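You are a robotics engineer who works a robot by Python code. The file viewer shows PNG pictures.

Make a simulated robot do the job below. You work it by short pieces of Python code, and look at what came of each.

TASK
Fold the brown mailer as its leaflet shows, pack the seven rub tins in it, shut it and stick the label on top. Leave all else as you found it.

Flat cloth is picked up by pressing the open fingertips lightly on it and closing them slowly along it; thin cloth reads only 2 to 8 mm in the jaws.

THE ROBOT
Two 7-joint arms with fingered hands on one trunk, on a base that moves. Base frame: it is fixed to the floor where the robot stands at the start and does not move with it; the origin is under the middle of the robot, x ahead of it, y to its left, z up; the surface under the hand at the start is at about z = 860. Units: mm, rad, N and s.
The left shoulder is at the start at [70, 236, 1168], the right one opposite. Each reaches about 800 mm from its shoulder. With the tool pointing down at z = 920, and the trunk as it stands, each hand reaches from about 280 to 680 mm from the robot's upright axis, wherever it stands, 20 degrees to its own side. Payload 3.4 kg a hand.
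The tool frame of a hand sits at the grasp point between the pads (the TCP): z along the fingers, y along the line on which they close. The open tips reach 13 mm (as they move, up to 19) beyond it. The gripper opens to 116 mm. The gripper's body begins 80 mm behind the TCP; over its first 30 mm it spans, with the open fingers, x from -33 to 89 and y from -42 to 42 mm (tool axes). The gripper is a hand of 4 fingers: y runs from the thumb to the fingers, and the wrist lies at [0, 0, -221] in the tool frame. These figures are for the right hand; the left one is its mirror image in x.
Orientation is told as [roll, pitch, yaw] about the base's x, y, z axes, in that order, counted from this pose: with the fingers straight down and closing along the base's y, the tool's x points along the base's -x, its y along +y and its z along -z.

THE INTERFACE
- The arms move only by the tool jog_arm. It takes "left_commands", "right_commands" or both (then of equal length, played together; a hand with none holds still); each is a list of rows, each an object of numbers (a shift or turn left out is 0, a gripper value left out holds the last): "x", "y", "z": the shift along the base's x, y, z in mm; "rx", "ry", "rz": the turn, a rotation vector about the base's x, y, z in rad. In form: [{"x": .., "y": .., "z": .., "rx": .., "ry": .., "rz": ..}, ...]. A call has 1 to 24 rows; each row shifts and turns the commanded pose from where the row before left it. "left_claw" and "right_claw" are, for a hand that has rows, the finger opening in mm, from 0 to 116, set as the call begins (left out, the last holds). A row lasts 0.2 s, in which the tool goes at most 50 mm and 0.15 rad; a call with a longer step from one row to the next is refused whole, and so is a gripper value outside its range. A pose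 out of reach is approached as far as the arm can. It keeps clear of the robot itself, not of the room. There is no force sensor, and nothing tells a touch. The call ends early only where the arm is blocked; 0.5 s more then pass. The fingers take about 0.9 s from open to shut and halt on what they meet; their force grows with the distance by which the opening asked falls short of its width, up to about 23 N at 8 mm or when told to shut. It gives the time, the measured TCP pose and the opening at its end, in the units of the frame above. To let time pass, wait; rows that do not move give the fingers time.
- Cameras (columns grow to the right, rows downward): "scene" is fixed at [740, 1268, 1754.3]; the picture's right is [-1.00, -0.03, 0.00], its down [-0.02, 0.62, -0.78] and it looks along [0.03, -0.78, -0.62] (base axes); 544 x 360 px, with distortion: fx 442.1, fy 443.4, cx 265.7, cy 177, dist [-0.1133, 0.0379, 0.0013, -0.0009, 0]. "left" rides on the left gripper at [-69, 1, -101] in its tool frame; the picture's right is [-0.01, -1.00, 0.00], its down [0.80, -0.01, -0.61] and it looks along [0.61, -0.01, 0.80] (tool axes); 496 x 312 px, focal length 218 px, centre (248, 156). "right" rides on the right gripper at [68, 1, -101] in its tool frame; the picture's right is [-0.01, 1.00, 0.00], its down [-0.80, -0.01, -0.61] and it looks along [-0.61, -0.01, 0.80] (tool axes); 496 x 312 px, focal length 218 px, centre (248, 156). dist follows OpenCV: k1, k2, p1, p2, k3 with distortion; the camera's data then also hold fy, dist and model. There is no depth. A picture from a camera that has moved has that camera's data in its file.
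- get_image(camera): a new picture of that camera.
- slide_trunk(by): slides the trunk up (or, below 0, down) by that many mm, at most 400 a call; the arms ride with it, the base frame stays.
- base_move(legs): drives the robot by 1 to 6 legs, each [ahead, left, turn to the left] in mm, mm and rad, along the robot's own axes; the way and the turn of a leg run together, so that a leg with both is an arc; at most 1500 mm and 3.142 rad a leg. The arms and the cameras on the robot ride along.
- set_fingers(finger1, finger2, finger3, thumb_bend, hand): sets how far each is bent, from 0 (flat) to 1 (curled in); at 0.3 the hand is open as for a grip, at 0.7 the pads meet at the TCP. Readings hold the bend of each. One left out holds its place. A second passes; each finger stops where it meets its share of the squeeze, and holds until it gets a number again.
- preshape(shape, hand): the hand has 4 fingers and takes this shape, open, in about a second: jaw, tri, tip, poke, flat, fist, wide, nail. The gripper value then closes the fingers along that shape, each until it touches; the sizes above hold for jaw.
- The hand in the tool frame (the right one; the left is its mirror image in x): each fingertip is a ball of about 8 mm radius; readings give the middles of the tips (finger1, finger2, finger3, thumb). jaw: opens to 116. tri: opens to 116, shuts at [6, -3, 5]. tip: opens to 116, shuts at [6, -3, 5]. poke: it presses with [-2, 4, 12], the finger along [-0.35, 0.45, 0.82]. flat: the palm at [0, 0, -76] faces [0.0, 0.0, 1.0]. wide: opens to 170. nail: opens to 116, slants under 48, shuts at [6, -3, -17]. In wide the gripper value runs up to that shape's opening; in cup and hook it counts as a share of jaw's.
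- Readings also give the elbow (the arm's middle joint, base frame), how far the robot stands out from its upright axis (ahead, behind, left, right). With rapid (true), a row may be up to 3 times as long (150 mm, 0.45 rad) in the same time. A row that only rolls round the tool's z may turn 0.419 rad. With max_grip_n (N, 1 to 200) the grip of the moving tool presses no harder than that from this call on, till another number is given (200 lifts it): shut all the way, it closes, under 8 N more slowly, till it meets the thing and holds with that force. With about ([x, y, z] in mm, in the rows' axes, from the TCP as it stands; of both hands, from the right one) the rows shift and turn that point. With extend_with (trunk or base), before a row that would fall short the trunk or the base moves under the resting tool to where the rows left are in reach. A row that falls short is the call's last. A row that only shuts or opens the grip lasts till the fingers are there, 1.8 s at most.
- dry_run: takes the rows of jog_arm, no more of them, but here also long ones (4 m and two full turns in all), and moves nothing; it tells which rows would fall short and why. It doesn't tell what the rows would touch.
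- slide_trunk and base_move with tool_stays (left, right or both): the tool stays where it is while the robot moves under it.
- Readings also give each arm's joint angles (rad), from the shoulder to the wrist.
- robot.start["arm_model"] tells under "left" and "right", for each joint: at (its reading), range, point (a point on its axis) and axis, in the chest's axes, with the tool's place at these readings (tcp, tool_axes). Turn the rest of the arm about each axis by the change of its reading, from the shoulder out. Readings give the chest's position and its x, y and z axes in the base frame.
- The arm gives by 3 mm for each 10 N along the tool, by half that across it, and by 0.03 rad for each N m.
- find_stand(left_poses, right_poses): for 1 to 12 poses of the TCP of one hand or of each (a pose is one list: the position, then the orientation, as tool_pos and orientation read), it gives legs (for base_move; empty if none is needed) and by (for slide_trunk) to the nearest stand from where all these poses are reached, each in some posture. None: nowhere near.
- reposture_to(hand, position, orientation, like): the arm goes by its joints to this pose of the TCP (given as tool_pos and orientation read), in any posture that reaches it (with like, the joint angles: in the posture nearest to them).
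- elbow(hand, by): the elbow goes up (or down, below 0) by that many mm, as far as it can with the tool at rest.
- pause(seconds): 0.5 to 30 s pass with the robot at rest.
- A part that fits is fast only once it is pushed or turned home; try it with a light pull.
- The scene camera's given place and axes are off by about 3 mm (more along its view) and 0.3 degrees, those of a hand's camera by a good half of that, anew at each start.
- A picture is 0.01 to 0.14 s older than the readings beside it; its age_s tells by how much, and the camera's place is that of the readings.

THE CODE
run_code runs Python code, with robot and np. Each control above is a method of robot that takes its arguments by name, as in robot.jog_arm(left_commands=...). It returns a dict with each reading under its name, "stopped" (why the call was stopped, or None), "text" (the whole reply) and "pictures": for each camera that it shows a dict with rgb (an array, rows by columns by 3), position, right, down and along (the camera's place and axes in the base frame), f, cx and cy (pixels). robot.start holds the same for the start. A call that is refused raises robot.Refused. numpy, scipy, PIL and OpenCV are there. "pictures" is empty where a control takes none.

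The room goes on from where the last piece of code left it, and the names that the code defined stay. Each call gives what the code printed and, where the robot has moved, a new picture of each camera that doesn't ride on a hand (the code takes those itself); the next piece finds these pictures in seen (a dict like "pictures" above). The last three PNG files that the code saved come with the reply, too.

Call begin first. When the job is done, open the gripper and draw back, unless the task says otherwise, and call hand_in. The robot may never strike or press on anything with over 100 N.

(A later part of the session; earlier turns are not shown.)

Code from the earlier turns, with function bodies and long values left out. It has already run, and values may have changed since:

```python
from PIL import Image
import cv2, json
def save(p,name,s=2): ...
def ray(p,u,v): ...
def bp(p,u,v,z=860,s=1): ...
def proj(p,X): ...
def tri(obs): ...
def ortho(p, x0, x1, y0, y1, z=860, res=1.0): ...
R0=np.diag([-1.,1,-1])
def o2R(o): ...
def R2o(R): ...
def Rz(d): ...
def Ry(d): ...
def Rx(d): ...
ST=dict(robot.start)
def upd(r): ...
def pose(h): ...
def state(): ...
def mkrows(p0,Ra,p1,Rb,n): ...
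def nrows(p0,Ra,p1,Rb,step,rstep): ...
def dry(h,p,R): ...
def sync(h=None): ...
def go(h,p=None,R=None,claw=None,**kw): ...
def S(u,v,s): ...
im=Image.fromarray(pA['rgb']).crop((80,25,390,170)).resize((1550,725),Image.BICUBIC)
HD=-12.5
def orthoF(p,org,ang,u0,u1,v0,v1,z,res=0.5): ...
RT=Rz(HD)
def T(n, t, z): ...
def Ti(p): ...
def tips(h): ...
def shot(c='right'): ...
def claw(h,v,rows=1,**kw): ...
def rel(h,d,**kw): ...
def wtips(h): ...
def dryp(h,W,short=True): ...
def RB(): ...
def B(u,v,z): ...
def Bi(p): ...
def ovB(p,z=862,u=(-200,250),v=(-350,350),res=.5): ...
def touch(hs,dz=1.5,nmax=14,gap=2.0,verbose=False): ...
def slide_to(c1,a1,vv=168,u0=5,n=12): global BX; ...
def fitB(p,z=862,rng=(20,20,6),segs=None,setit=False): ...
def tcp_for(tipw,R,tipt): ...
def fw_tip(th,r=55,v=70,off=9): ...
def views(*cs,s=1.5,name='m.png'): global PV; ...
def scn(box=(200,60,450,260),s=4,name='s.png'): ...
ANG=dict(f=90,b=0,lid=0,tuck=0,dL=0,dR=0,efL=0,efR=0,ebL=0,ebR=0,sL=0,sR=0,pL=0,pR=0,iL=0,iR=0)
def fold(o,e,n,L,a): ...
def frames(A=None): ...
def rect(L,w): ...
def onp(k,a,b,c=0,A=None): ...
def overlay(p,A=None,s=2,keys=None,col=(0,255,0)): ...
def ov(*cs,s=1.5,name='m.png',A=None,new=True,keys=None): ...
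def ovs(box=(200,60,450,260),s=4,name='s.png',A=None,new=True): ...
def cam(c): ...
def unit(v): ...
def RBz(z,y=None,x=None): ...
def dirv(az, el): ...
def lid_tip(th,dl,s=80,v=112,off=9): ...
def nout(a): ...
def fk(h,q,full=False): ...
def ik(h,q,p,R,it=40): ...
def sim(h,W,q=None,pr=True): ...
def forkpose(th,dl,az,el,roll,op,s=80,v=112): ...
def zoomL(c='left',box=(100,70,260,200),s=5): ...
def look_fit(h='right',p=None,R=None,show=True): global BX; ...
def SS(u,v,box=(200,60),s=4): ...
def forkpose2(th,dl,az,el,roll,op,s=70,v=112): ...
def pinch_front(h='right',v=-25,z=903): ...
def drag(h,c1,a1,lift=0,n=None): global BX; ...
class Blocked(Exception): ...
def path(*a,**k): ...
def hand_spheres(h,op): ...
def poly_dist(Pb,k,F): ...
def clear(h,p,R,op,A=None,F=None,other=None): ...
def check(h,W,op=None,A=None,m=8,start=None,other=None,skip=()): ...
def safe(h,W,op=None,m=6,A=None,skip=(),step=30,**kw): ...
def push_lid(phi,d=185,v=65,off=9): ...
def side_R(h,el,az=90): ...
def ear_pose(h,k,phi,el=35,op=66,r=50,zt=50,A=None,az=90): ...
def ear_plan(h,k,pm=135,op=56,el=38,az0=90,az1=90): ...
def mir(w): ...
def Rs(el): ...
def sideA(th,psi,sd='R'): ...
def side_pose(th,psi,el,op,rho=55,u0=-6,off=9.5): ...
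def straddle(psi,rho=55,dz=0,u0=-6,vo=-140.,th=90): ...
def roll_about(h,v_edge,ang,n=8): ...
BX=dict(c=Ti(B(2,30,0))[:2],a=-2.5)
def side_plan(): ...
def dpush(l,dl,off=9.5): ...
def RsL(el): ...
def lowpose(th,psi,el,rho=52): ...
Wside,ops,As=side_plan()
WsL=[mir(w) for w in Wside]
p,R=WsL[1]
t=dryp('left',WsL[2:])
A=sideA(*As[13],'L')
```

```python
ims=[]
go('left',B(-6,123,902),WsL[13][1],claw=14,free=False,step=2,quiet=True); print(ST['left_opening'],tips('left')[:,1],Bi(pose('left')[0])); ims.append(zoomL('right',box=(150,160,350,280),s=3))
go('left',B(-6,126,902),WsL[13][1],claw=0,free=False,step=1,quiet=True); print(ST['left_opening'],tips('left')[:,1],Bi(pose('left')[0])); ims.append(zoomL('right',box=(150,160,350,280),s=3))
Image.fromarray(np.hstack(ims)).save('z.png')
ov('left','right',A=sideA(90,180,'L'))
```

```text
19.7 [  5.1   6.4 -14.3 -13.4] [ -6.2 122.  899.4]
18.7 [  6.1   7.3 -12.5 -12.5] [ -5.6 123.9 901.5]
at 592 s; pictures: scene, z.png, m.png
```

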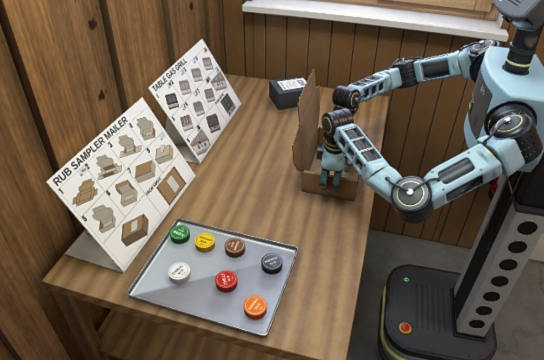

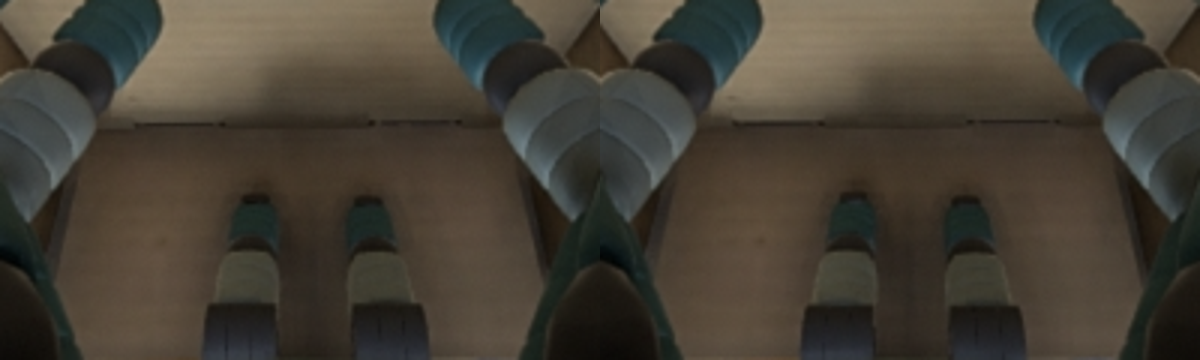

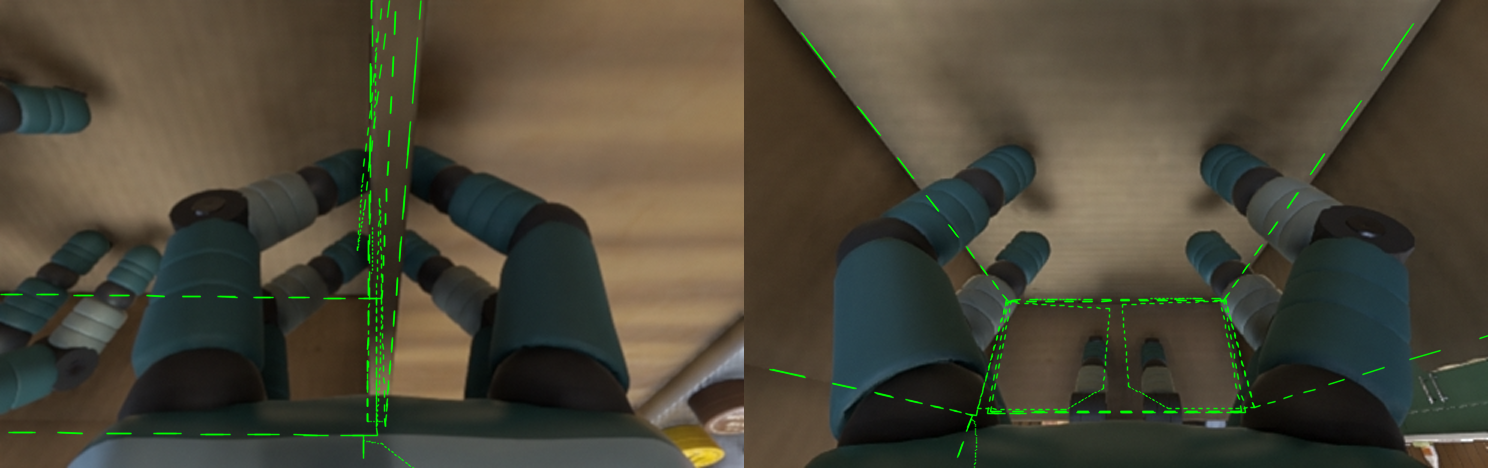

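```python
rel('left',[0,0,-4],quiet=True,step=2); rel('left',[0,0,3],quiet=True,step=3)
claw('left',50,rows=4); upd(robot.pause(seconds=1.5))
Image.fromarray(zoomL('right',box=(150,160,350,280),s=4)).save('z.png')
ANG.update(sideA(90,180,'L')); ANG.update(efL=90,ebL=90,b=89,f=89,lid=-7)
safe('left',[(B(-6,126,990),None)],m=2,step=20)
safe('left',[(B(-20,210,1010),RB()@Rx(-10)@Rz(135)@R0),(B(-10,200,1010),RB()@Rx(-12)@Rz(90)@R0)],m=10)
rel('right',[0,0,25],quiet=True,step=15)
safe('right',[(B(-5,-20,990),None),(B(-10,-200,1010),RB()@Rx(12)@Rz(90)@R0)],m=2,step=25)
claw('left',116); claw('right',116)
views('left','right',name='m1.png'); ov('left','right',new=False)
```

```text
left err [-3.3  1.3  0.3] 0.0
at 609 s; pictures: scene, z.png, m1.png, m.png
```

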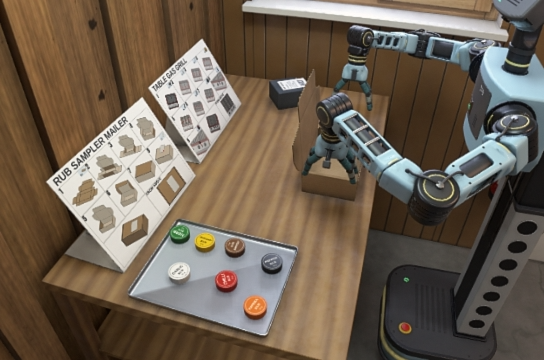

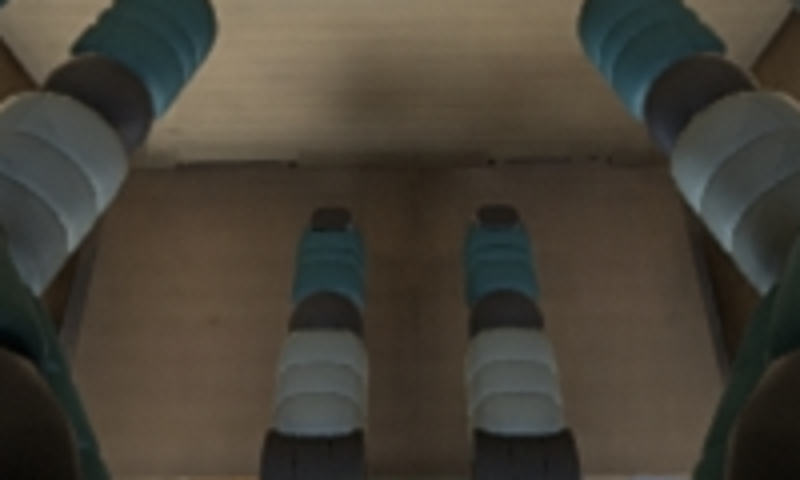

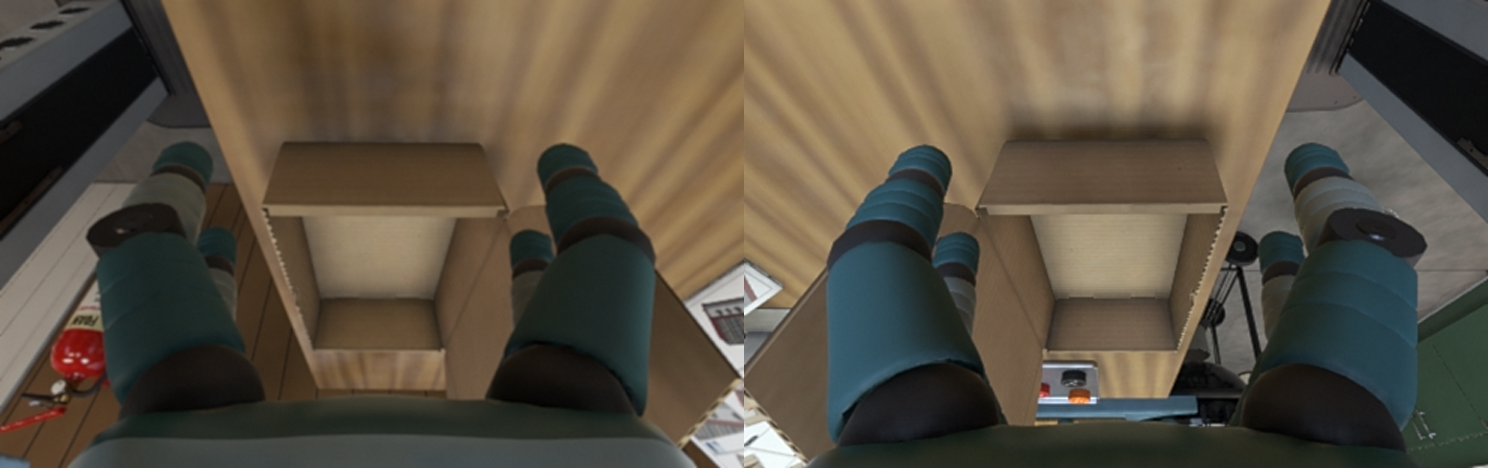

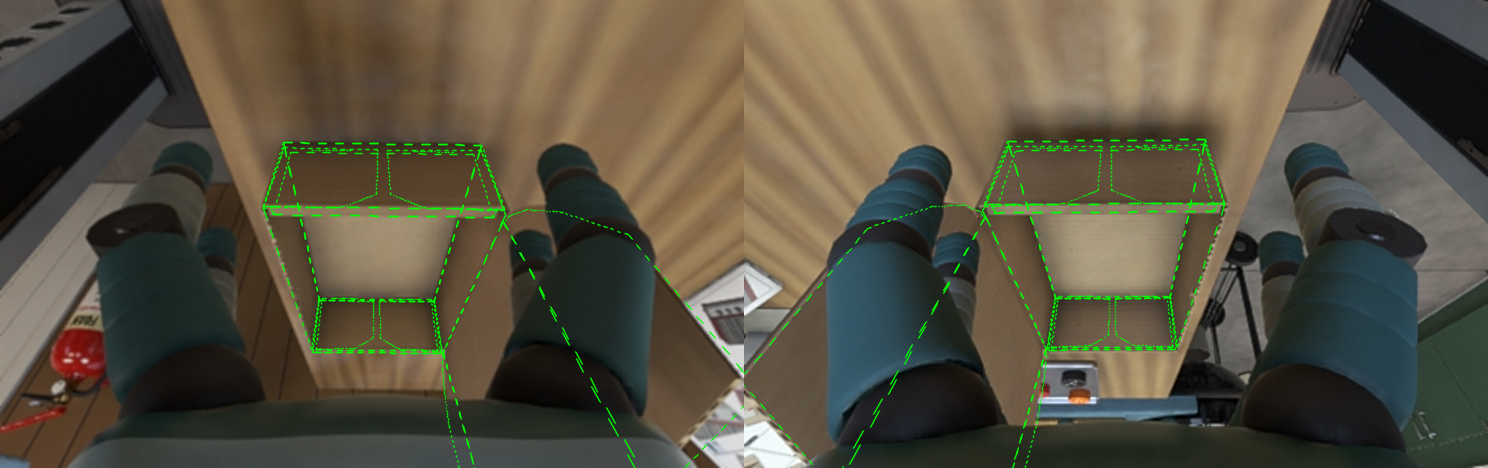

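```python
Rt=RT@Rz(20)@Ry(-55)@R0
W=[(B(-40,290,1030),RB()@Rx(-10)@Rz(45)@R0),(T(480,380,1020),RT@Rz(15)@Ry(-25)@R0),(T(620,450,980),Rt)]
sim('left',W); safe('left',W,m=15)
pT1=cam('left'); save(pT1,'l1.png',2)
W=[(T(720,420,970),RT@Rz(15)@Ry(-70)@R0)]; sim('left',W); safe('left',W)
pT2=cam('left'); save(pT2,'l2.png',2)
```

```text
[1.23, 1.13, -1.02, 1.76, -1.52, 1.74, -0.22] err 0.000 elb [-307.  455. 1174.] wr [ -40.  328. 1248.]
[1.12, 1.29, -1.01, 1.89, -1.97, 1.42, -0.75] err 0.000 elb [-348.  472. 1177.] wr [ -73.  347. 1221.]
[1.03, 1.1, -1.15, 1.5, -2.6, 0.84, -0.51] err 0.000 elb [-310.  449. 1141.] wr [ -15.  382. 1107.]
[1.48, 0.72, -2.03, 0.98, -2.86, 0.46, 0.33] err 0.183 elb [-219.  383. 1177.] wr [  56.  362. 1047.]
Traceback (most recent call last):
  File "code105", line 6, in <module>
    W=[(T(720,420,970),RT@Rz(15)@Ry(-70)@R0)]; sim('left',W); safe('left',W)
                                                              ~~~~^^^^^^^^^^
  File "code64", line 55, in safe
    if not t.startswith('every'): raise Blocked(t)
                                  ^^^^^^^^^^^^^^^^
Blocked: left hand would fall short: row 1 (row 1: joint 5 at its end (1 is at the shoulder); short by 35.0 mm and 0.087 rad; another posture of the arm reaches the last pose; with extend_with the robot looks for a place from which the rows are in reach)
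at 614 s; pictures: scene, l1.png
```

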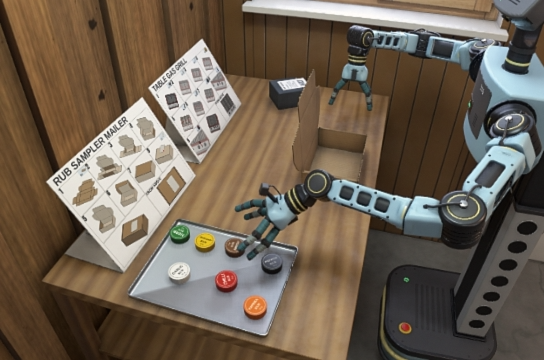

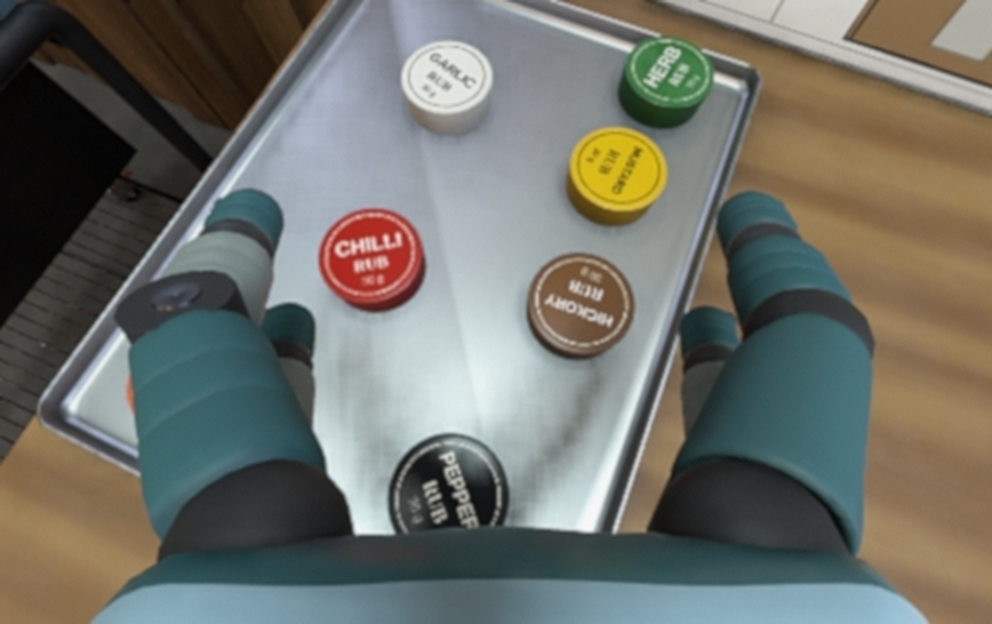

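```python
ps=PV['scene']
sc_o=dict(white=(220,240),green=(385,173),yellow=(371,277),red=(225,403),brown=(374,386),black=(338,531),orange=(150,522))
lp=dict(white=(447,77),green=(668,73),yellow=(618,169),red=(372,256),brown=(581,302),black=(449,492))
TINS={}
for k,(x,y) in sc_o.items():
    uv=proj(ps,T(950-y*.75,700-x*.75,880))[0]
    if k in lp:
        X,e=tri([(ps,*uv),(pT1,*S(*lp[k],2))]); print(k,Ti(X),e); TINS[k]=Ti(X)[:2]
    else: TINS[k]=Ti(bp(ps,*uv,886))[:2]; print(k,TINS[k])
for z in (884,888):
    print(z,np.linalg.norm(bp(pT1,528,302,z,2)-bp(pT1,634,302,z,2)),np.linalg.norm(bp(pT1,570,169,z,2)-bp(pT1,667,169,z,2)))
im=np.array(Image.fromarray(pT1['rgb']).crop((180,10,380,130)).resize((1400,840),Image.BICUBIC))
for k in('white','green','yellow'):
    for z,col in((886,(0,255,0)),(862,(255,0,255))):
        th=np.linspace(0,2*np.pi,40); X=np.array([T(TINS[k][0]+27*np.cos(a),TINS[k][1]+27*np.sin(a),z) for a in th])
        for u,v in (proj(pT1,X)-[180,10]+.5)*7: cv2.circle(im,(int(u),int(v)),1,col,-1)
Image.fromarray(im).save('z.png')
```

```text
Traceback (most recent call last):
  File "code106", line 2, in <module>
    ps=PV['scene']
       ~~^^^^^^^^^
KeyError: 'scene'
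at 614 s; pictures: none, as the robot has not moved
```

```python
def views(*cs,s=1.5,name='m.png'):
    for c in cs: PV[c]=cam(c)
    ims=[cv2.resize(np.asarray(PV[c]['rgb']).astype(np.uint8),(int(496*s),int(312*s)),interpolation=cv2.INTER_CUBIC) for c in cs if c!='scene']
    Image.fromarray(np.hstack(ims)).save(name)
sc_o=dict(white=(220,240),green=(385,173),yellow=(371,277),red=(225,403),brown=(374,386),black=(338,531),orange=(150,522))
lp=dict(white=(447,77),green=(668,73),yellow=(618,169),red=(372,256),brown=(581,302),black=(449,492))
TINS={}
for k,(x,y) in sc_o.items():
    uv=proj(ps,T(950-y*.75,700-x*.75,880))[0]
    if k in lp:
        X,e=tri([(ps,*uv),(pT1,*S(*lp[k],2))]); print(k,Ti(X),e); TINS[k]=Ti(X)[:2]
    else: TINS[k]=Ti(bp(ps,*uv,886))[:2]; print(k,TINS[k])
for z in (884,888):
    print(z,np.linalg.norm(bp(pT1,528,302,z,2)-bp(pT1,634,302,z,2)),np.linalg.norm(bp(pT1,570,169,z,2)-bp(pT1,667,169,z,2)))
im=np.array(Image.fromarray(pT1['rgb']).crop((180,10,380,130)).resize((1400,840),Image.BICUBIC))
for k in('white','green','yellow'):
    c=Ti(bp(pT1,*lp[k],886,2))
    for z,col in((886,(0,255,0)),(862,(255,0,255))):
        th=np.linspace(0,2*np.pi,40); X=np.array([T(c[0]+27*np.cos(a),c[1]+27*np.sin(a),z) for a in th])
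        for u,v in (proj(pT1,X)-[180,10]+.5)*7: cv2.circle(im,(int(u),int(v)),1,col,-1)
Image.fromarray(im).save('z.png')
```

```text
white [769.9 536.  882.3] [0.8, 0.8]
green [820.2 411.8 881.7] [0.8, 0.8]
yellow [742.5 422.7 882.5] [1.3, 1.3]
red [648.7 530.4 879.1] [0.7, 0.7]
brown [661.4 419.2 880.1] [0.9, 0.9]
black [553.5 448.4 881.3] [2.2, 2.2]
orange [557.3 591.5]
884 53.4068151544688 54.104614861343585
888 52.37926700334872 53.06364103043749
at 614 s; pictures: z.png
```

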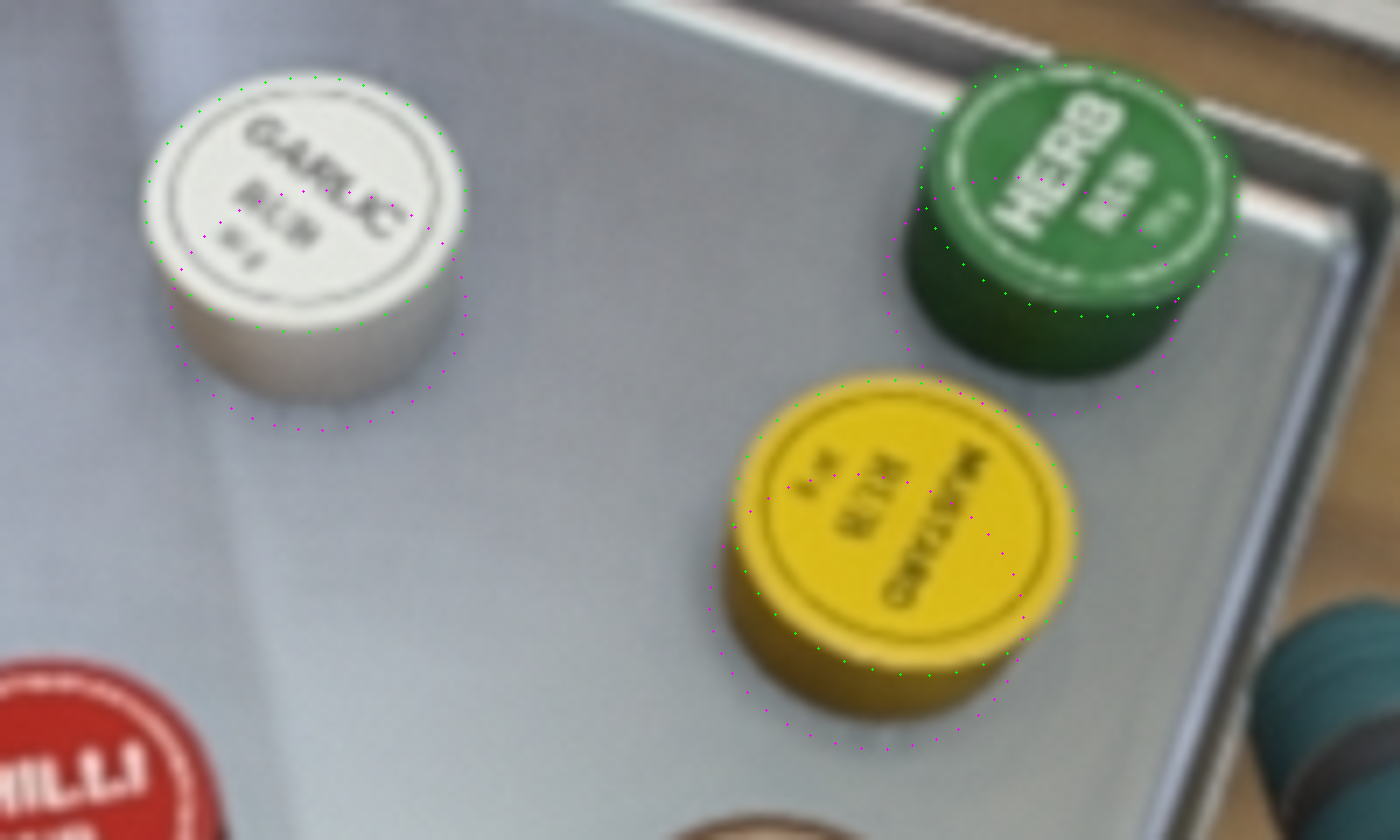

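```python
safe('left',[(T(470,330,1040),RT@Rz(10)@Ry(-25)@R0)],m=15)
safe('right',[(T(340,-330,1080),RT@Rz(90)@R0)],m=10)
def base_to(n,t,hd,stay=None):
    """one straight leg, then a turn (or only a leg)"""
    x,y,a=ST['robot x, y, heading']; d=T(n,t,0)[:2]-[x,y]; c,s=np.cos(a),np.sin(a)
    legs=[[float(c*d[0]+s*d[1]),float(-s*d[0]+c*d[1]),0]] if np.linalg.norm(d)>3 else []
    da=np.radians(HD+hd)-a
    if abs(da)>.02: legs.append([0,0,float(da)])
    r=upd(robot.base_move(legs=legs,**({'tool_stays':stay} if stay else {}))); sync()
    x,y,a=ST['robot x, y, heading']; print('robot at',Ti([x,y,0])[:2],round(np.degrees(a)-HD,1))
base_to(-45,190,-20); base_to(-10,190,-20)
upd(robot.slide_trunk(by=-40,tool_stays='both')); sync(); state()
print([Ti(pose(h)[0]) for h in('left','right')])
```

```text
right err [ 1.1 -2.4 -2.8] 0.006
robot at [-49.  182.2] -19.2
robot at [-13.8 191.8] -19.5
left [ 750.3  403.7 1040.8] [  0.3 -25.3 -21.6] open 115.3 q [1.25, 1.22, -0.98, 1.99, -1.91, 1.6, -0.71] elb [554.7, 709.1, 1146.6]
right [ 295.1  -91.8 1075.8] [ 0.1  0.  58.5] open 115.8 q [1.33, 1.3, -0.88, 2.03, -1.42, 2.01, 0.73] elb [17.7, -109.6, 1167.8]
t 623.3 base [137.8, 397.2, -0.558] chest [143.3, 395.2, 1169.1]
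[array([ 582.7,  330.7, 1040.8]), array([ 245.6, -251.6, 1075.8])]
at 623 s; pictures: scene
```

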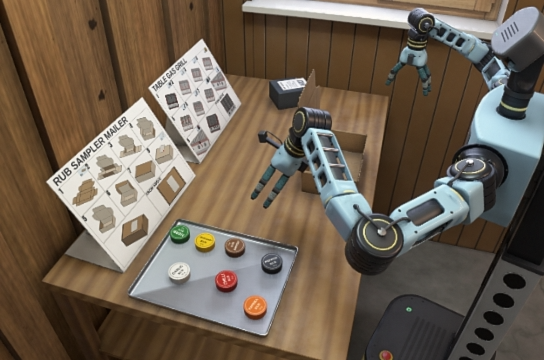

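```python
import inspect
print(state())
print(BX,ANG,TINS)
views('scene','left','right',name='v.png')
```

```text
left [ 750.3  403.7 1040.8] [  0.3 -25.3 -21.6] open 115.3 q [1.25, 1.22, -0.98, 1.99, -1.91, 1.6, -0.71] elb [554.7, 709.1, 1146.6]
right [ 295.1  -91.8 1075.8] [ 0.1  0.  58.5] open 115.8 q [1.33, 1.3, -0.88, 2.03, -1.42, 2.01, 0.73] elb [17.7, -109.6, 1167.8]
t 623.3 base [137.8, 397.2, -0.558] chest [143.3, 395.2, 1169.1]
None
{'left': {'position': array([ 614.2,  395.3, 1094.6]), 'right': array([ 1. , -0.2, -0. ]), 'down': array([-0.2, -0.6,  0.8]), 'along': array([-0.2, -0.7, -0.7]), 'f': 218.4, 'cx': 248.0, 'cy': 156.0, 'age_s': 0.028, 'rgb': array([[[ 92,  83,  76],
        [ 92,  83,  77],
        [ 92,  83,  78],
        ...,
        [151, 123,  84],
        [150, 123,  84],
        [150, 123,  85]],

       [[ 93,  83,  77],
        [ 91,  82,  76],
        [ 92,  84,  78],
        ...,
        [150, 124,  84],
        [150, 124,  84],
        [151, 125,  86]],

       [[ 92,  83,  77],
        [ 91,  83,  77],
        [ 90,  82,  76],
        ...,
        [151, 124,  84],
        [151, 125,  85],
        [151, 125,  86]],

       ...,

       [[ 93, 116, 134],
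        [ 94, 118, 136],
        [ 95, 118, 137],
        ...,
        [200, 197, 199],
        [174, 168, 170],
        [157, 148, 150]],

       [[ 96, 119, 136],
        [ 97, 120, 138],
        [ 96, 121, 139],
        ...,
        [215, 213, 215],
        [190, 183, 185],
        [158, 147, 148]],

       [[ 98, 120, 137],
        [ 98, 121, 139],
        [ 97, 122, 140],
        ...,
        [221, 220, 222],
        [209, 203, 205],
        [175, 165, 165]]], shape=(312, 496, 3), dtype=uint8)}, 'right': {'position': array([ 463.4, -158.8, 1096.6]), 'right': array([-1. ,  0.3, -0. ]), 'down': array([0.2, 0.6, 0.8]), 'along': array([ 0.2,  0.7, -0.6]), 'f': 218.4, 'cx': 248.0, 'cy': 156.0, 'age_s': 0.02, 'rgb': array([[[160, 135,  97],
        [162, 137,  99],
        [164, 139, 100],
        ...,
        [ 63,  61,  63],
        [ 46,  45,  46],
        [ 36,  34,  36]],

       [[160, 133,  96],
        [161, 134,  97],
        [162, 135,  98],
        ...,
        [ 83,  81,  82],
        [ 83,  81,  83],
        [ 80,  78,  80]],

       [[158, 131,  94],
        [160, 134,  97],
        [161, 135,  98],
        ...,
        [ 85,  83,  85],
        [ 83,  81,  82],
        [ 83,  81,  83]],

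       ...,

       [[203, 197, 178],
        [202, 196, 177],
        [201, 194, 175],
        ...,
        [ 47,  52,  44],
        [ 57,  62,  54],
        [ 71,  76,  69]],

       [[200, 192, 173],
        [186, 177, 158],
        [167, 158, 139],
        ...,
        [115, 115, 109],
        [130, 130, 124],
        [154, 155, 150]],

       [[151, 140, 122],
        [128, 117,  98],
        [116, 105,  84],
        ...,
        [184, 181, 176],
        [180, 178, 172],
        [180, 177, 172]]], shape=(312, 496, 3), dtype=uint8)}} 'dict' object has no attribute '__name__'
{'c': array([447.3,   5.4]), 'a': -2.5} {'f': 89, 'b': 89, 'lid': -7, 'tuck': 0, 'dL': -3, 'dR': 0, 'efL': 90, 'efR': 90, 'ebL': 90, 'ebR': 90, 'sL': 90, 'sR': 90, 'pL': 90.0, 'pR': 90.0, 'iL': 90.0, 'iR': 90.0} {'white': array([769.9, 536. ]), 'green': array([820.2, 411.8]), 'yellow': array([742.5, 422.7]), 'red': array([648.7, 530.4]), 'brown': array([661.4, 419.2]), 'black': array([553.5, 448.4]), 'orange': array([557.3, 591.5])}
at 623 s; pictures: v.png
```

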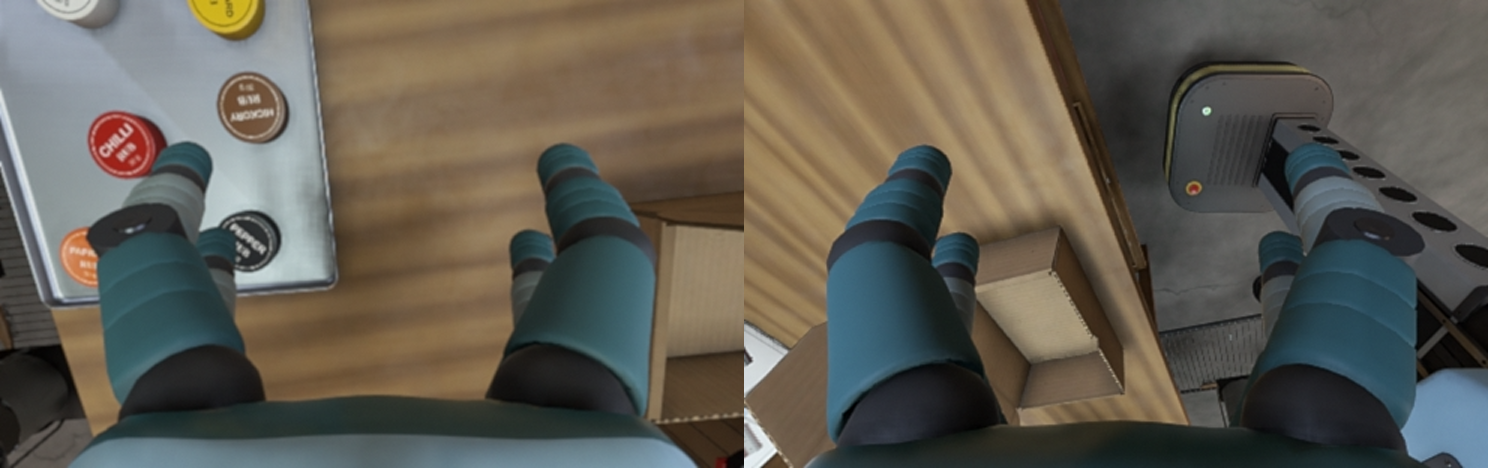

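```python
ovs(box=(60,20,480,340),s=3,name='s.png')
```

```text
at 623 s; pictures: s.png
```

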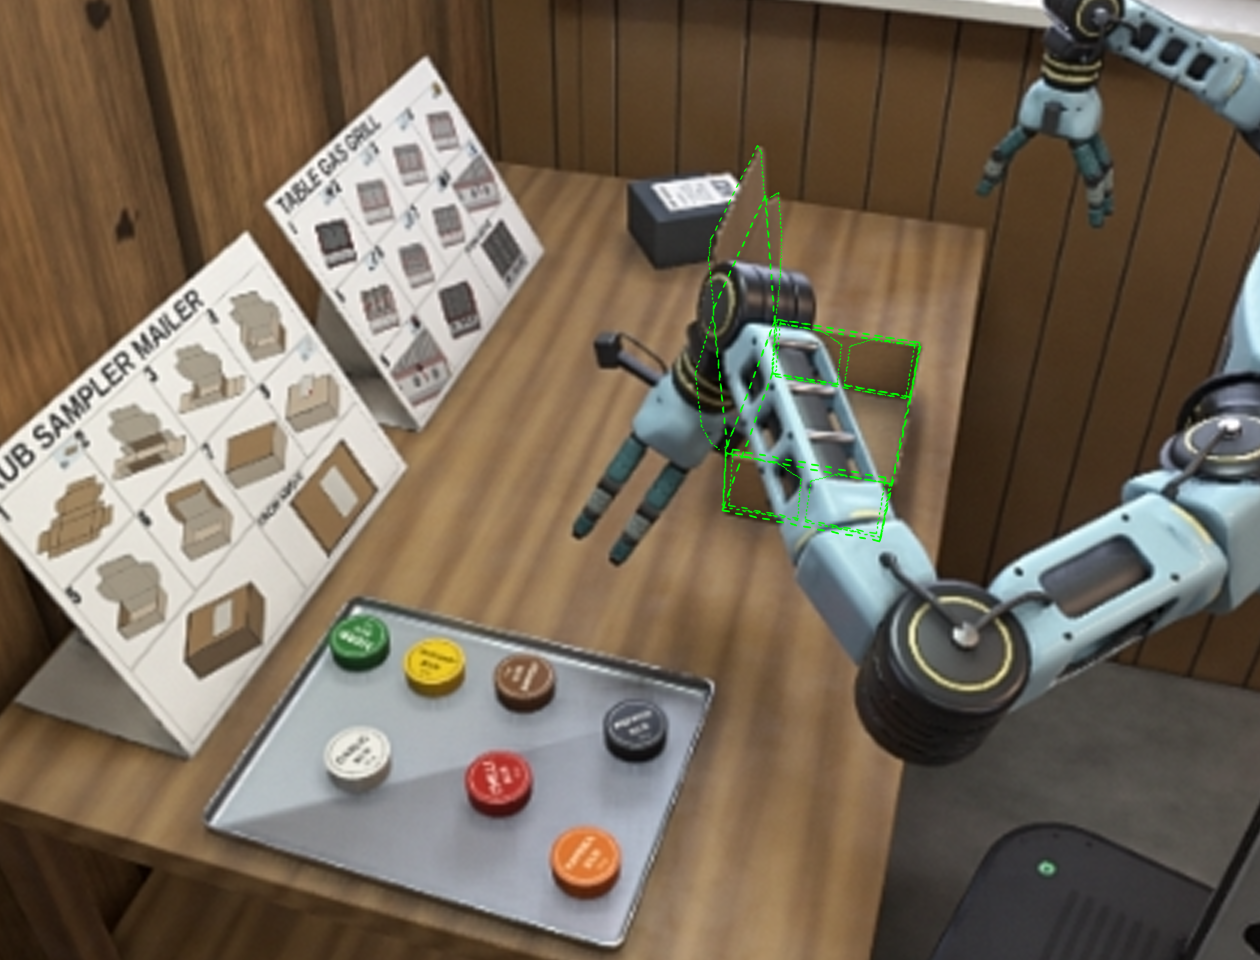

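```python
def Rtl(tilt,yaw=0,F=None):
    F=RT if F is None else F
    return F@Rz(yaw)@Ry(-tilt)@R0
LOW=np.array([19.,0,5])
R=Rtl(40,0)
print(R.round(2)); print(tips('left'))
W=[(tcp_for(T(742,423,990),R,LOW),R)]
sim('left',W); print(dryp('left',W))
for nm in ['yellow','green','white']:
    n,t=TINS[nm]
    W2=W+[(tcp_for(T(n,t,873),R,LOW),R)]
    sim('left',W2); print(nm,dryp('left',W2))
Rb=Rtl(40,0,RB())
W3=W+[(tcp_for(T(600,380,1030),R,LOW),R),(tcp_for(B(0,200,1030),Rb,LOW),Rb),(tcp_for(B(0,0,1000),Rb,LOW),Rb),(tcp_for(B(48,-50,873),Rb,LOW),Rb)]
sim('left',W3); print(dryp('left',W3))
```

```text
[[-0.8  0.2  0.6]
 [ 0.2  1.  -0.1]
 [-0.6  0.  -0.8]]
[[-18.9  66.2   4.5]
 [ 19.1  66.7   5.2]
 [ 19.  -65.8   5.1]
 [-19.4 -66.    4. ]]
[1.18, 1.1, -1.0, 1.4, -2.17, 1.17, -0.95] err 0.000 elb [-127.  552. 1127.] wr [ 145.  424. 1176.]
every row is in reach
[1.18, 1.1, -1.0, 1.4, -2.17, 1.17, -0.95] err 0.000 elb [-127.  552. 1127.] wr [ 145.  424. 1176.]
[1.0, 1.05, -1.09, 1.32, -2.27, 0.9, -0.85] err 0.000 elb [-131.  546. 1095.] wr [ 146.  424. 1059.]
yellow every row is in reach
[1.18, 1.1, -1.0, 1.4, -2.17, 1.17, -0.95] err 0.000 elb [-127.  552. 1127.] wr [ 145.  424. 1176.]
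[1.18, 0.66, -1.04, 0.62, -2.18, 0.81, -1.24] err 0.000 elb [ -77.  449. 1096.] wr [ 224.  416. 1059.]
green every row is in reach
[1.18, 1.1, -1.0, 1.4, -2.17, 1.17, -0.95] err 0.000 elb [-127.  552. 1127.] wr [ 145.  424. 1176.]
[0.98, 1.07, -0.98, 0.97, -1.98, 0.78, -1.33] err 0.000 elb [-134.  550. 1098.] wr [ 168.  538. 1059.]
white every row is in reach
[1.18, 1.1, -1.0, 1.4, -2.17, 1.17, -0.95] err 0.000 elb [-127.  552. 1127.] wr [ 145.  424. 1176.]
[1.13, 1.4, -0.95, 2.1, -2.13, 1.39, -0.56] err 0.000 elb [-186.  605. 1155.] wr [   5.  375. 1216.]
[1.37, 0.85, -1.2, 2.39, -2.22, 1.92, 0.03] err 0.000 elb [ -85.  492. 1140.] wr [-131.  200. 1216.]
[1.44, 0.12, -1.41, 1.71, -2.38, 1.89, 0.13] err 0.000 elb [ -68.  295. 1139.] wr [-131.    0. 1186.]
[1.26, -0.06, -1.56, 1.26, -2.57, 1.55, 0.08] err 0.000 elb [ -96.  253. 1087.] wr [ -83.  -50. 1059.]
every row is in reach
at 623 s; pictures: scene
```

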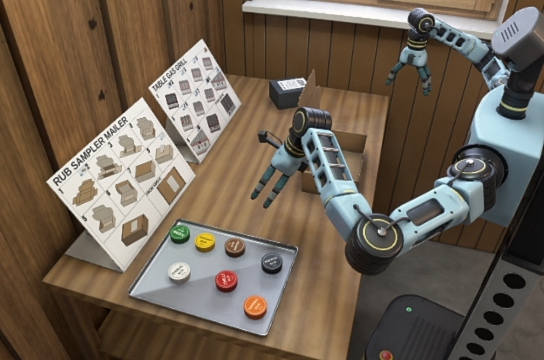

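```python
R=Rtl(40,0)
safe('left',[(tcp_for(T(742,423,990),R,LOW),R)],op=116,fine=True)
views('left',s=2.5,name='m.png'); state()
```

```text
left [ 935.4  457.1 1005.7] [ -0.2 -40.2 -12.5] open 115.3 q [1.18, 1.12, -1.01, 1.43, -2.17, 1.16, -0.94] elb [565.7, 686.2, 1130.5]
right [ 294.9  -91.4 1075.5] [ 0.1  0.  58.6] open 115.8 q [1.33, 1.3, -0.88, 2.03, -1.42, 2.01, 0.73] elb [17.7, -109.6, 1167.8]
t 626.4 base [137.8, 397.2, -0.558] chest [143.4, 395.4, 1169.2]
at 626 s; pictures: scene, m.png
```

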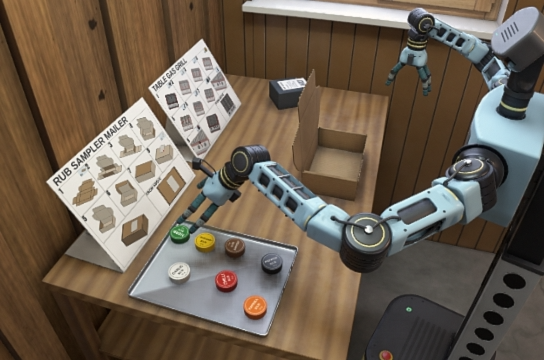

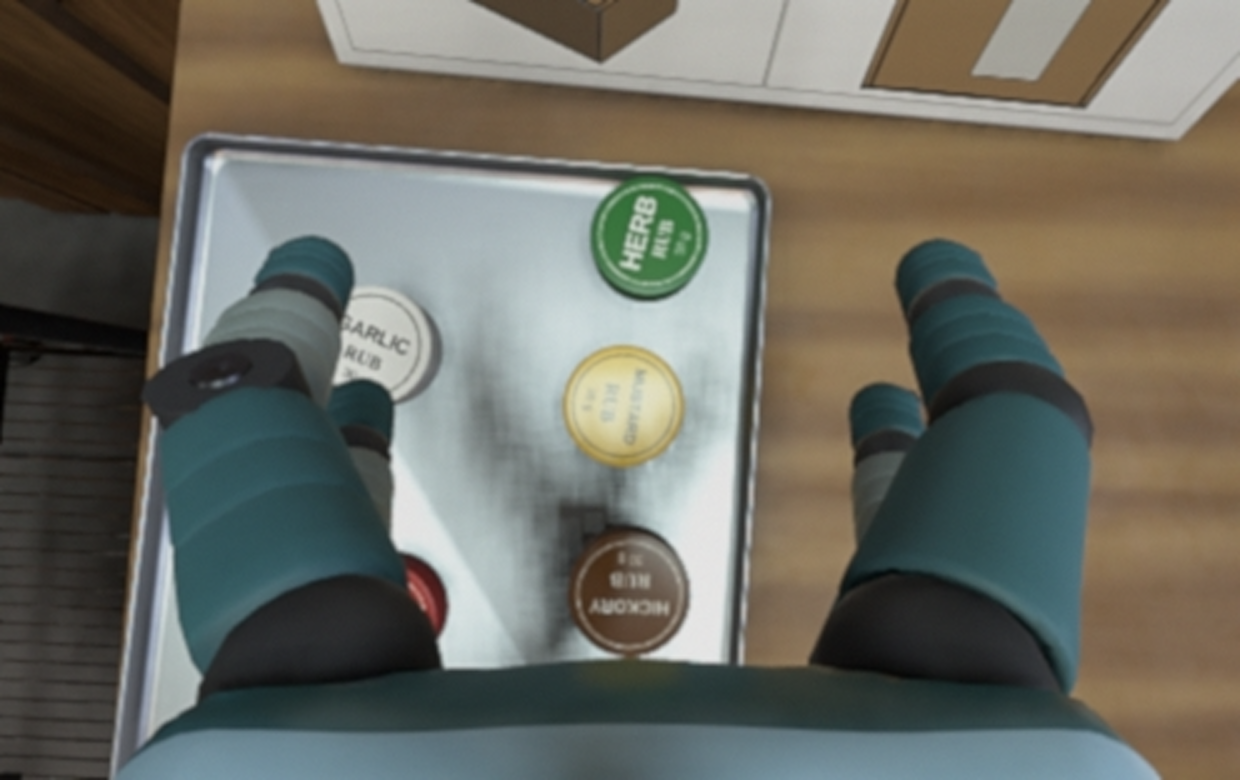

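```python
p=PV['left']
for nm,(u,v) in dict(yellow=(624,404),green=(650,232),brown=(630,596),white=(375,341)).items():
    print(nm,Ti(bp(p,u,v,882,2.5)).round(1))
print('dia',np.linalg.norm(bp(p,564,404,882,2.5)-bp(p,684,404,882,2.5)))
for u,v in [(770,200),(757,400),(745,650),(755,200),(741,400),(730,650),(650,168),(650,186),(300,140),(300,158)]:
    print((u,v),Ti(bp(p,u,v,875,2.5)).round(1),Ti(bp(p,u,v,862,2.5)).round(1))
print(Ti(p['position']))
```

```text
yellow [746.3 420.4 882. ]
green [824.8 408.8 882. ]
brown [661.8 417.4 882. ]
white [774.2 532.4 882. ]
dia 53.80840667411875
(770, 200) [842.9 351.8 875. ] [848.2 348.1 862. ]
(757, 400) [748.6 358.8 875. ] [749.1 355.4 862. ]
(745, 650) [635.6 365.2 875. ] [630.3 362.2 862. ]
(755, 200) [842.9 358.9 875. ] [848.2 355.5 862. ]
(741, 400) [748.6 366.2 875. ] [749.  363.2 862. ]
(730, 650) [635.6 372.  875. ] [630.3 369.4 862. ]
(650, 168) [857.9 408.4 875. ] [864.  407.6 862. ]
(650, 186) [849.2 408.4 875. ] [854.9 407.6 862. ]
(300, 140) [870.2 573.2 875. ] [876.9 580.9 862. ]
(300, 158) [861.5 572.9 875. ] [867.8 580.6 862. ]
[ 739.7  423.7 1126.8]
at 626 s; pictures: none, as the robot has not moved
```

```python
TINS.update(yellow=np.array([745.5,421]),green=np.array([824,409.3]),brown=np.array([661.8,418]),white=np.array([773.5,533]))
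claw('left',68,rows=3); print(tips('left'))
LOW=np.array([19.,0,10.5])
R=Rtl(40,0); n,t=TINS['yellow']
go('left',tcp_for(T(n,t,900),R,LOW),R,fine=True)
print([Ti(w).round(1) for w in wtips('left')])
views('left',s=2.5)
print(Ti(PV['left']['position']))
```

```text
[[-18.8  40.4   5.2]
 [ 19.3  41.8   5.6]
 [ 18.6 -41.2   5.1]
 [-18.3 -42.5   4.3]]
[array([771.3, 463. , 928.2]), array([742.3, 462.8, 903.5]), array([742.4, 379.8, 904.7]), array([770.2, 378.6, 929. ])]
[ 741.   422.6 1041.8]
at 630 s; pictures: scene, m.png
```

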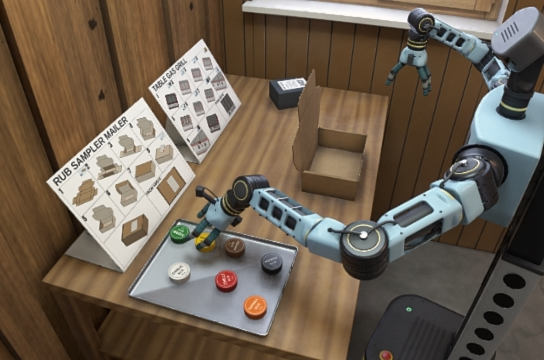

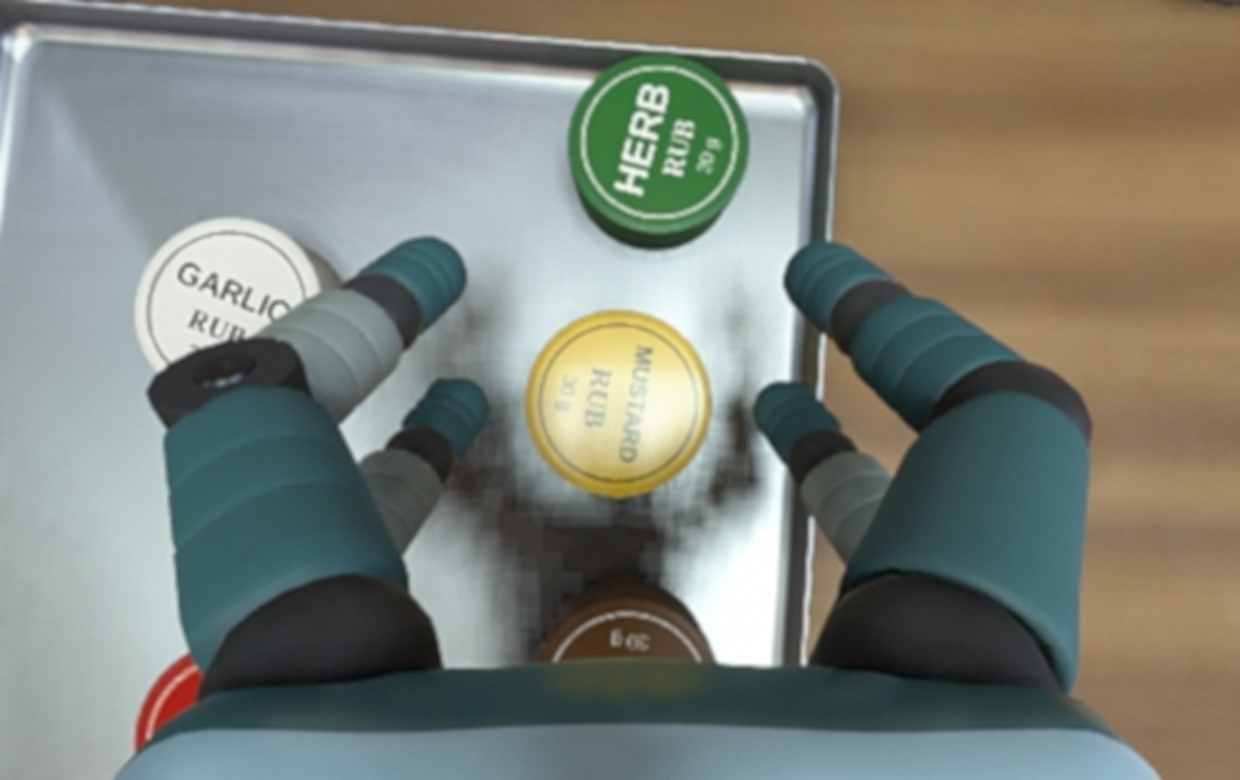

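```python
LOW=np.array([19.,0,5])
p=PV['left']
c=Ti(bp(p,619,403,883,2.5)); print(c.round(1), Ti(bp(p,659,143,883,2.5)).round(1), Ti(bp(p,228,312,883,2.5)).round(1))
go('left',tcp_for(T(c[0],c[1],890),R,LOW),R,fine=True)
go('left',tcp_for(T(c[0],c[1],874),R,LOW),R,fine=True)
print([Ti(w).round(1) for w in wtips('left')])
views('left',s=1.5,name='a.png')
claw('left',0,rows=1,max_grip_n=10)
print(ST['left_opening'],tips('left')); print([Ti(w).round(1) for w in wtips('left')])
views('left',s=2.5)
```

```text
[744.7 421.3 883. ] [822.2 409.8 883. ] [770.7 535.1 883. ]
[array([774.6, 464. , 898.6]), array([745.5, 463.8, 874. ]), array([746.1, 380.8, 874.5]), array([773.9, 379.6, 898.7])]
16.1 [[-19.1   5.9   3.6]
 [ 18.9  32.6   3.7]
 [ 18.2 -32.2   3.7]
 [-18.1  -5.1   2.9]]
[array([774. , 428.1, 899.9]), array([744.8, 454.8, 875.6]), array([745.6, 390. , 875.7]), array([772.8, 417.1, 899.8])]
at 640 s; pictures: scene, a.png, m.png
```

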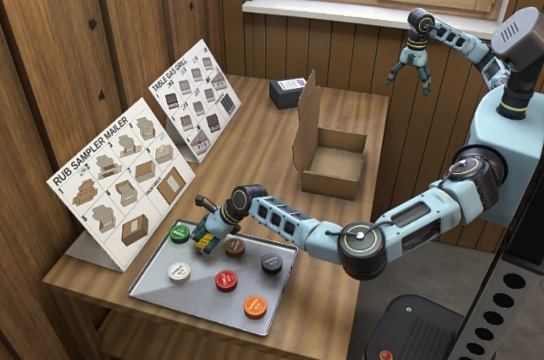

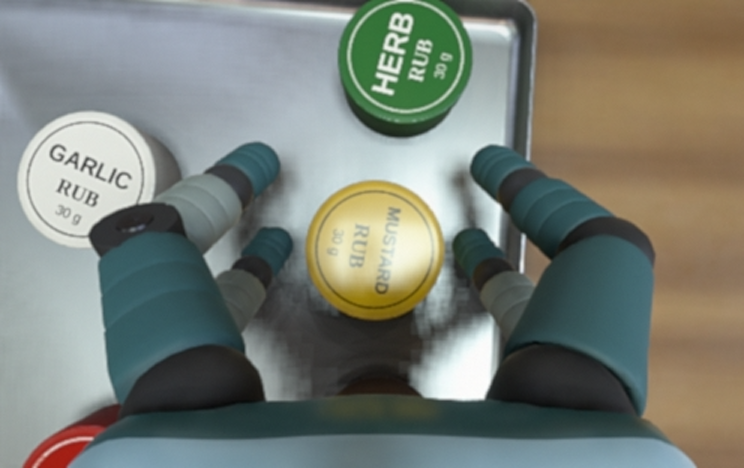

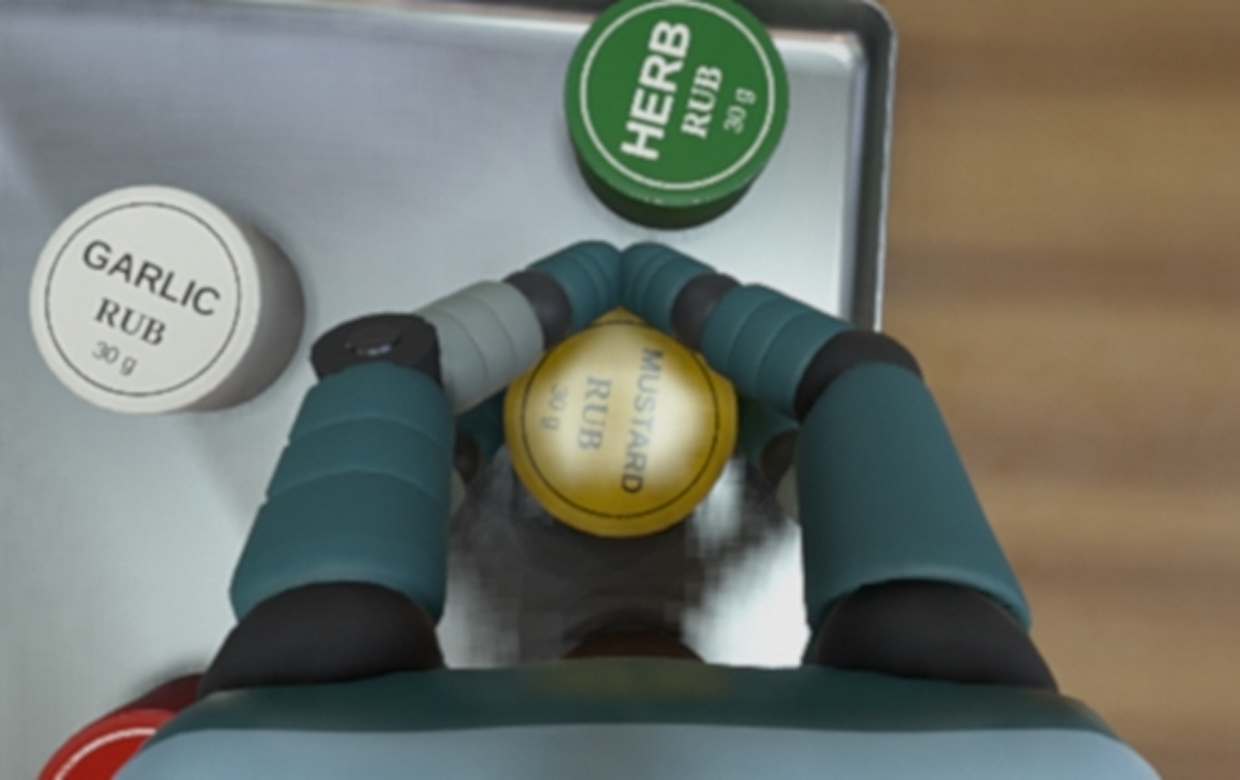

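```python
rel('left',[0,0,30],step=10)
rel('left',[0,0,70],step=20)
print(ST['left_opening'],tips('left'))
views('left',s=2)
Rb=Rtl(40,0,RB())
for u in [36,40,44]:
  for v in [-52,52]:
    print(u,v); check('left',[(tcp_for(B(u,v,876),Rb,LOW),Rb)],op=62,m=12,start=(tcp_for(B(u-10,v,1000),Rb,LOW),Rb))
```

```text
16.1 [[-19.1   5.9   3.6]
 [ 18.9  32.6   3.7]
 [ 18.2 -32.2   3.7]
 [-18.1  -5.1   2.9]]
36 -52
  left wp 0 {'base': (6, 'tipFn'), 'b': (8, 'tipFc'), 'lid': (12, 'tipFc'), 'efR': (4, 'proxTn'), 'ebR': (2, 'proxTn'), 'sR': (5, 'proxTn'), 'pR': (-3, 'proxTn'), 'iR': (-3, 'proxTn'), 'table': (8, 'tipFn')}
36 52
  left wp 0 {'base': (6, 'tipFn'), 'b': (8, 'tipFc'), 'lid': (12, 'tipFc'), 'efL': (4, 'proxFn'), 'ebL': (2, 'proxFn'), 'sL': (5, 'proxFn'), 'pL': (-3, 'proxFn'), 'iL': (-3, 'proxFn'), 'table': (8, 'tipFn')}
40 -52
  left wp 0 {'base': (6, 'tipFn'), 'b': (4, 'tipFc'), 'lid': (8, 'tipFc'), 'efR': (6, 'proxTn'), 'ebR': (2, 'proxTn'), 'sR': (5, 'proxTn'), 'pR': (-3, 'proxTn'), 'iR': (-3, 'proxTn'), 'table': (8, 'tipFn')}
40 52
  left wp 0 {'base': (6, 'tipFn'), 'b': (4, 'tipFc'), 'lid': (8, 'tipFc'), 'efL': (6, 'proxFn'), 'ebL': (2, 'proxFn'), 'sL': (5, 'proxFn'), 'pL': (-3, 'proxFn'), 'iL': (-3, 'proxFn'), 'table': (8, 'tipFn')}
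44 -52
  left wp 0 {'base': (6, 'tipFn'), 'b': (0, 'tipFc'), 'lid': (4, 'tipFc'), 'efR': (9, 'proxTn'), 'ebR': (2, 'proxTn'), 'sR': (5, 'proxTn'), 'pR': (-3, 'proxTn'), 'iR': (-3, 'proxTn'), 'table': (8, 'tipFn')}
44 52
  left wp 0 {'base': (6, 'tipFn'), 'b': (0, 'tipFc'), 'lid': (4, 'tipFc'), 'efL': (9, 'proxFn'), 'ebL': (2, 'proxFn'), 'sL': (5, 'proxFn'), 'pL': (-3, 'proxFn'), 'iL': (-3, 'proxFn'), 'table': (8, 'tipFn')}
at 644 s; pictures: scene, m.png
```

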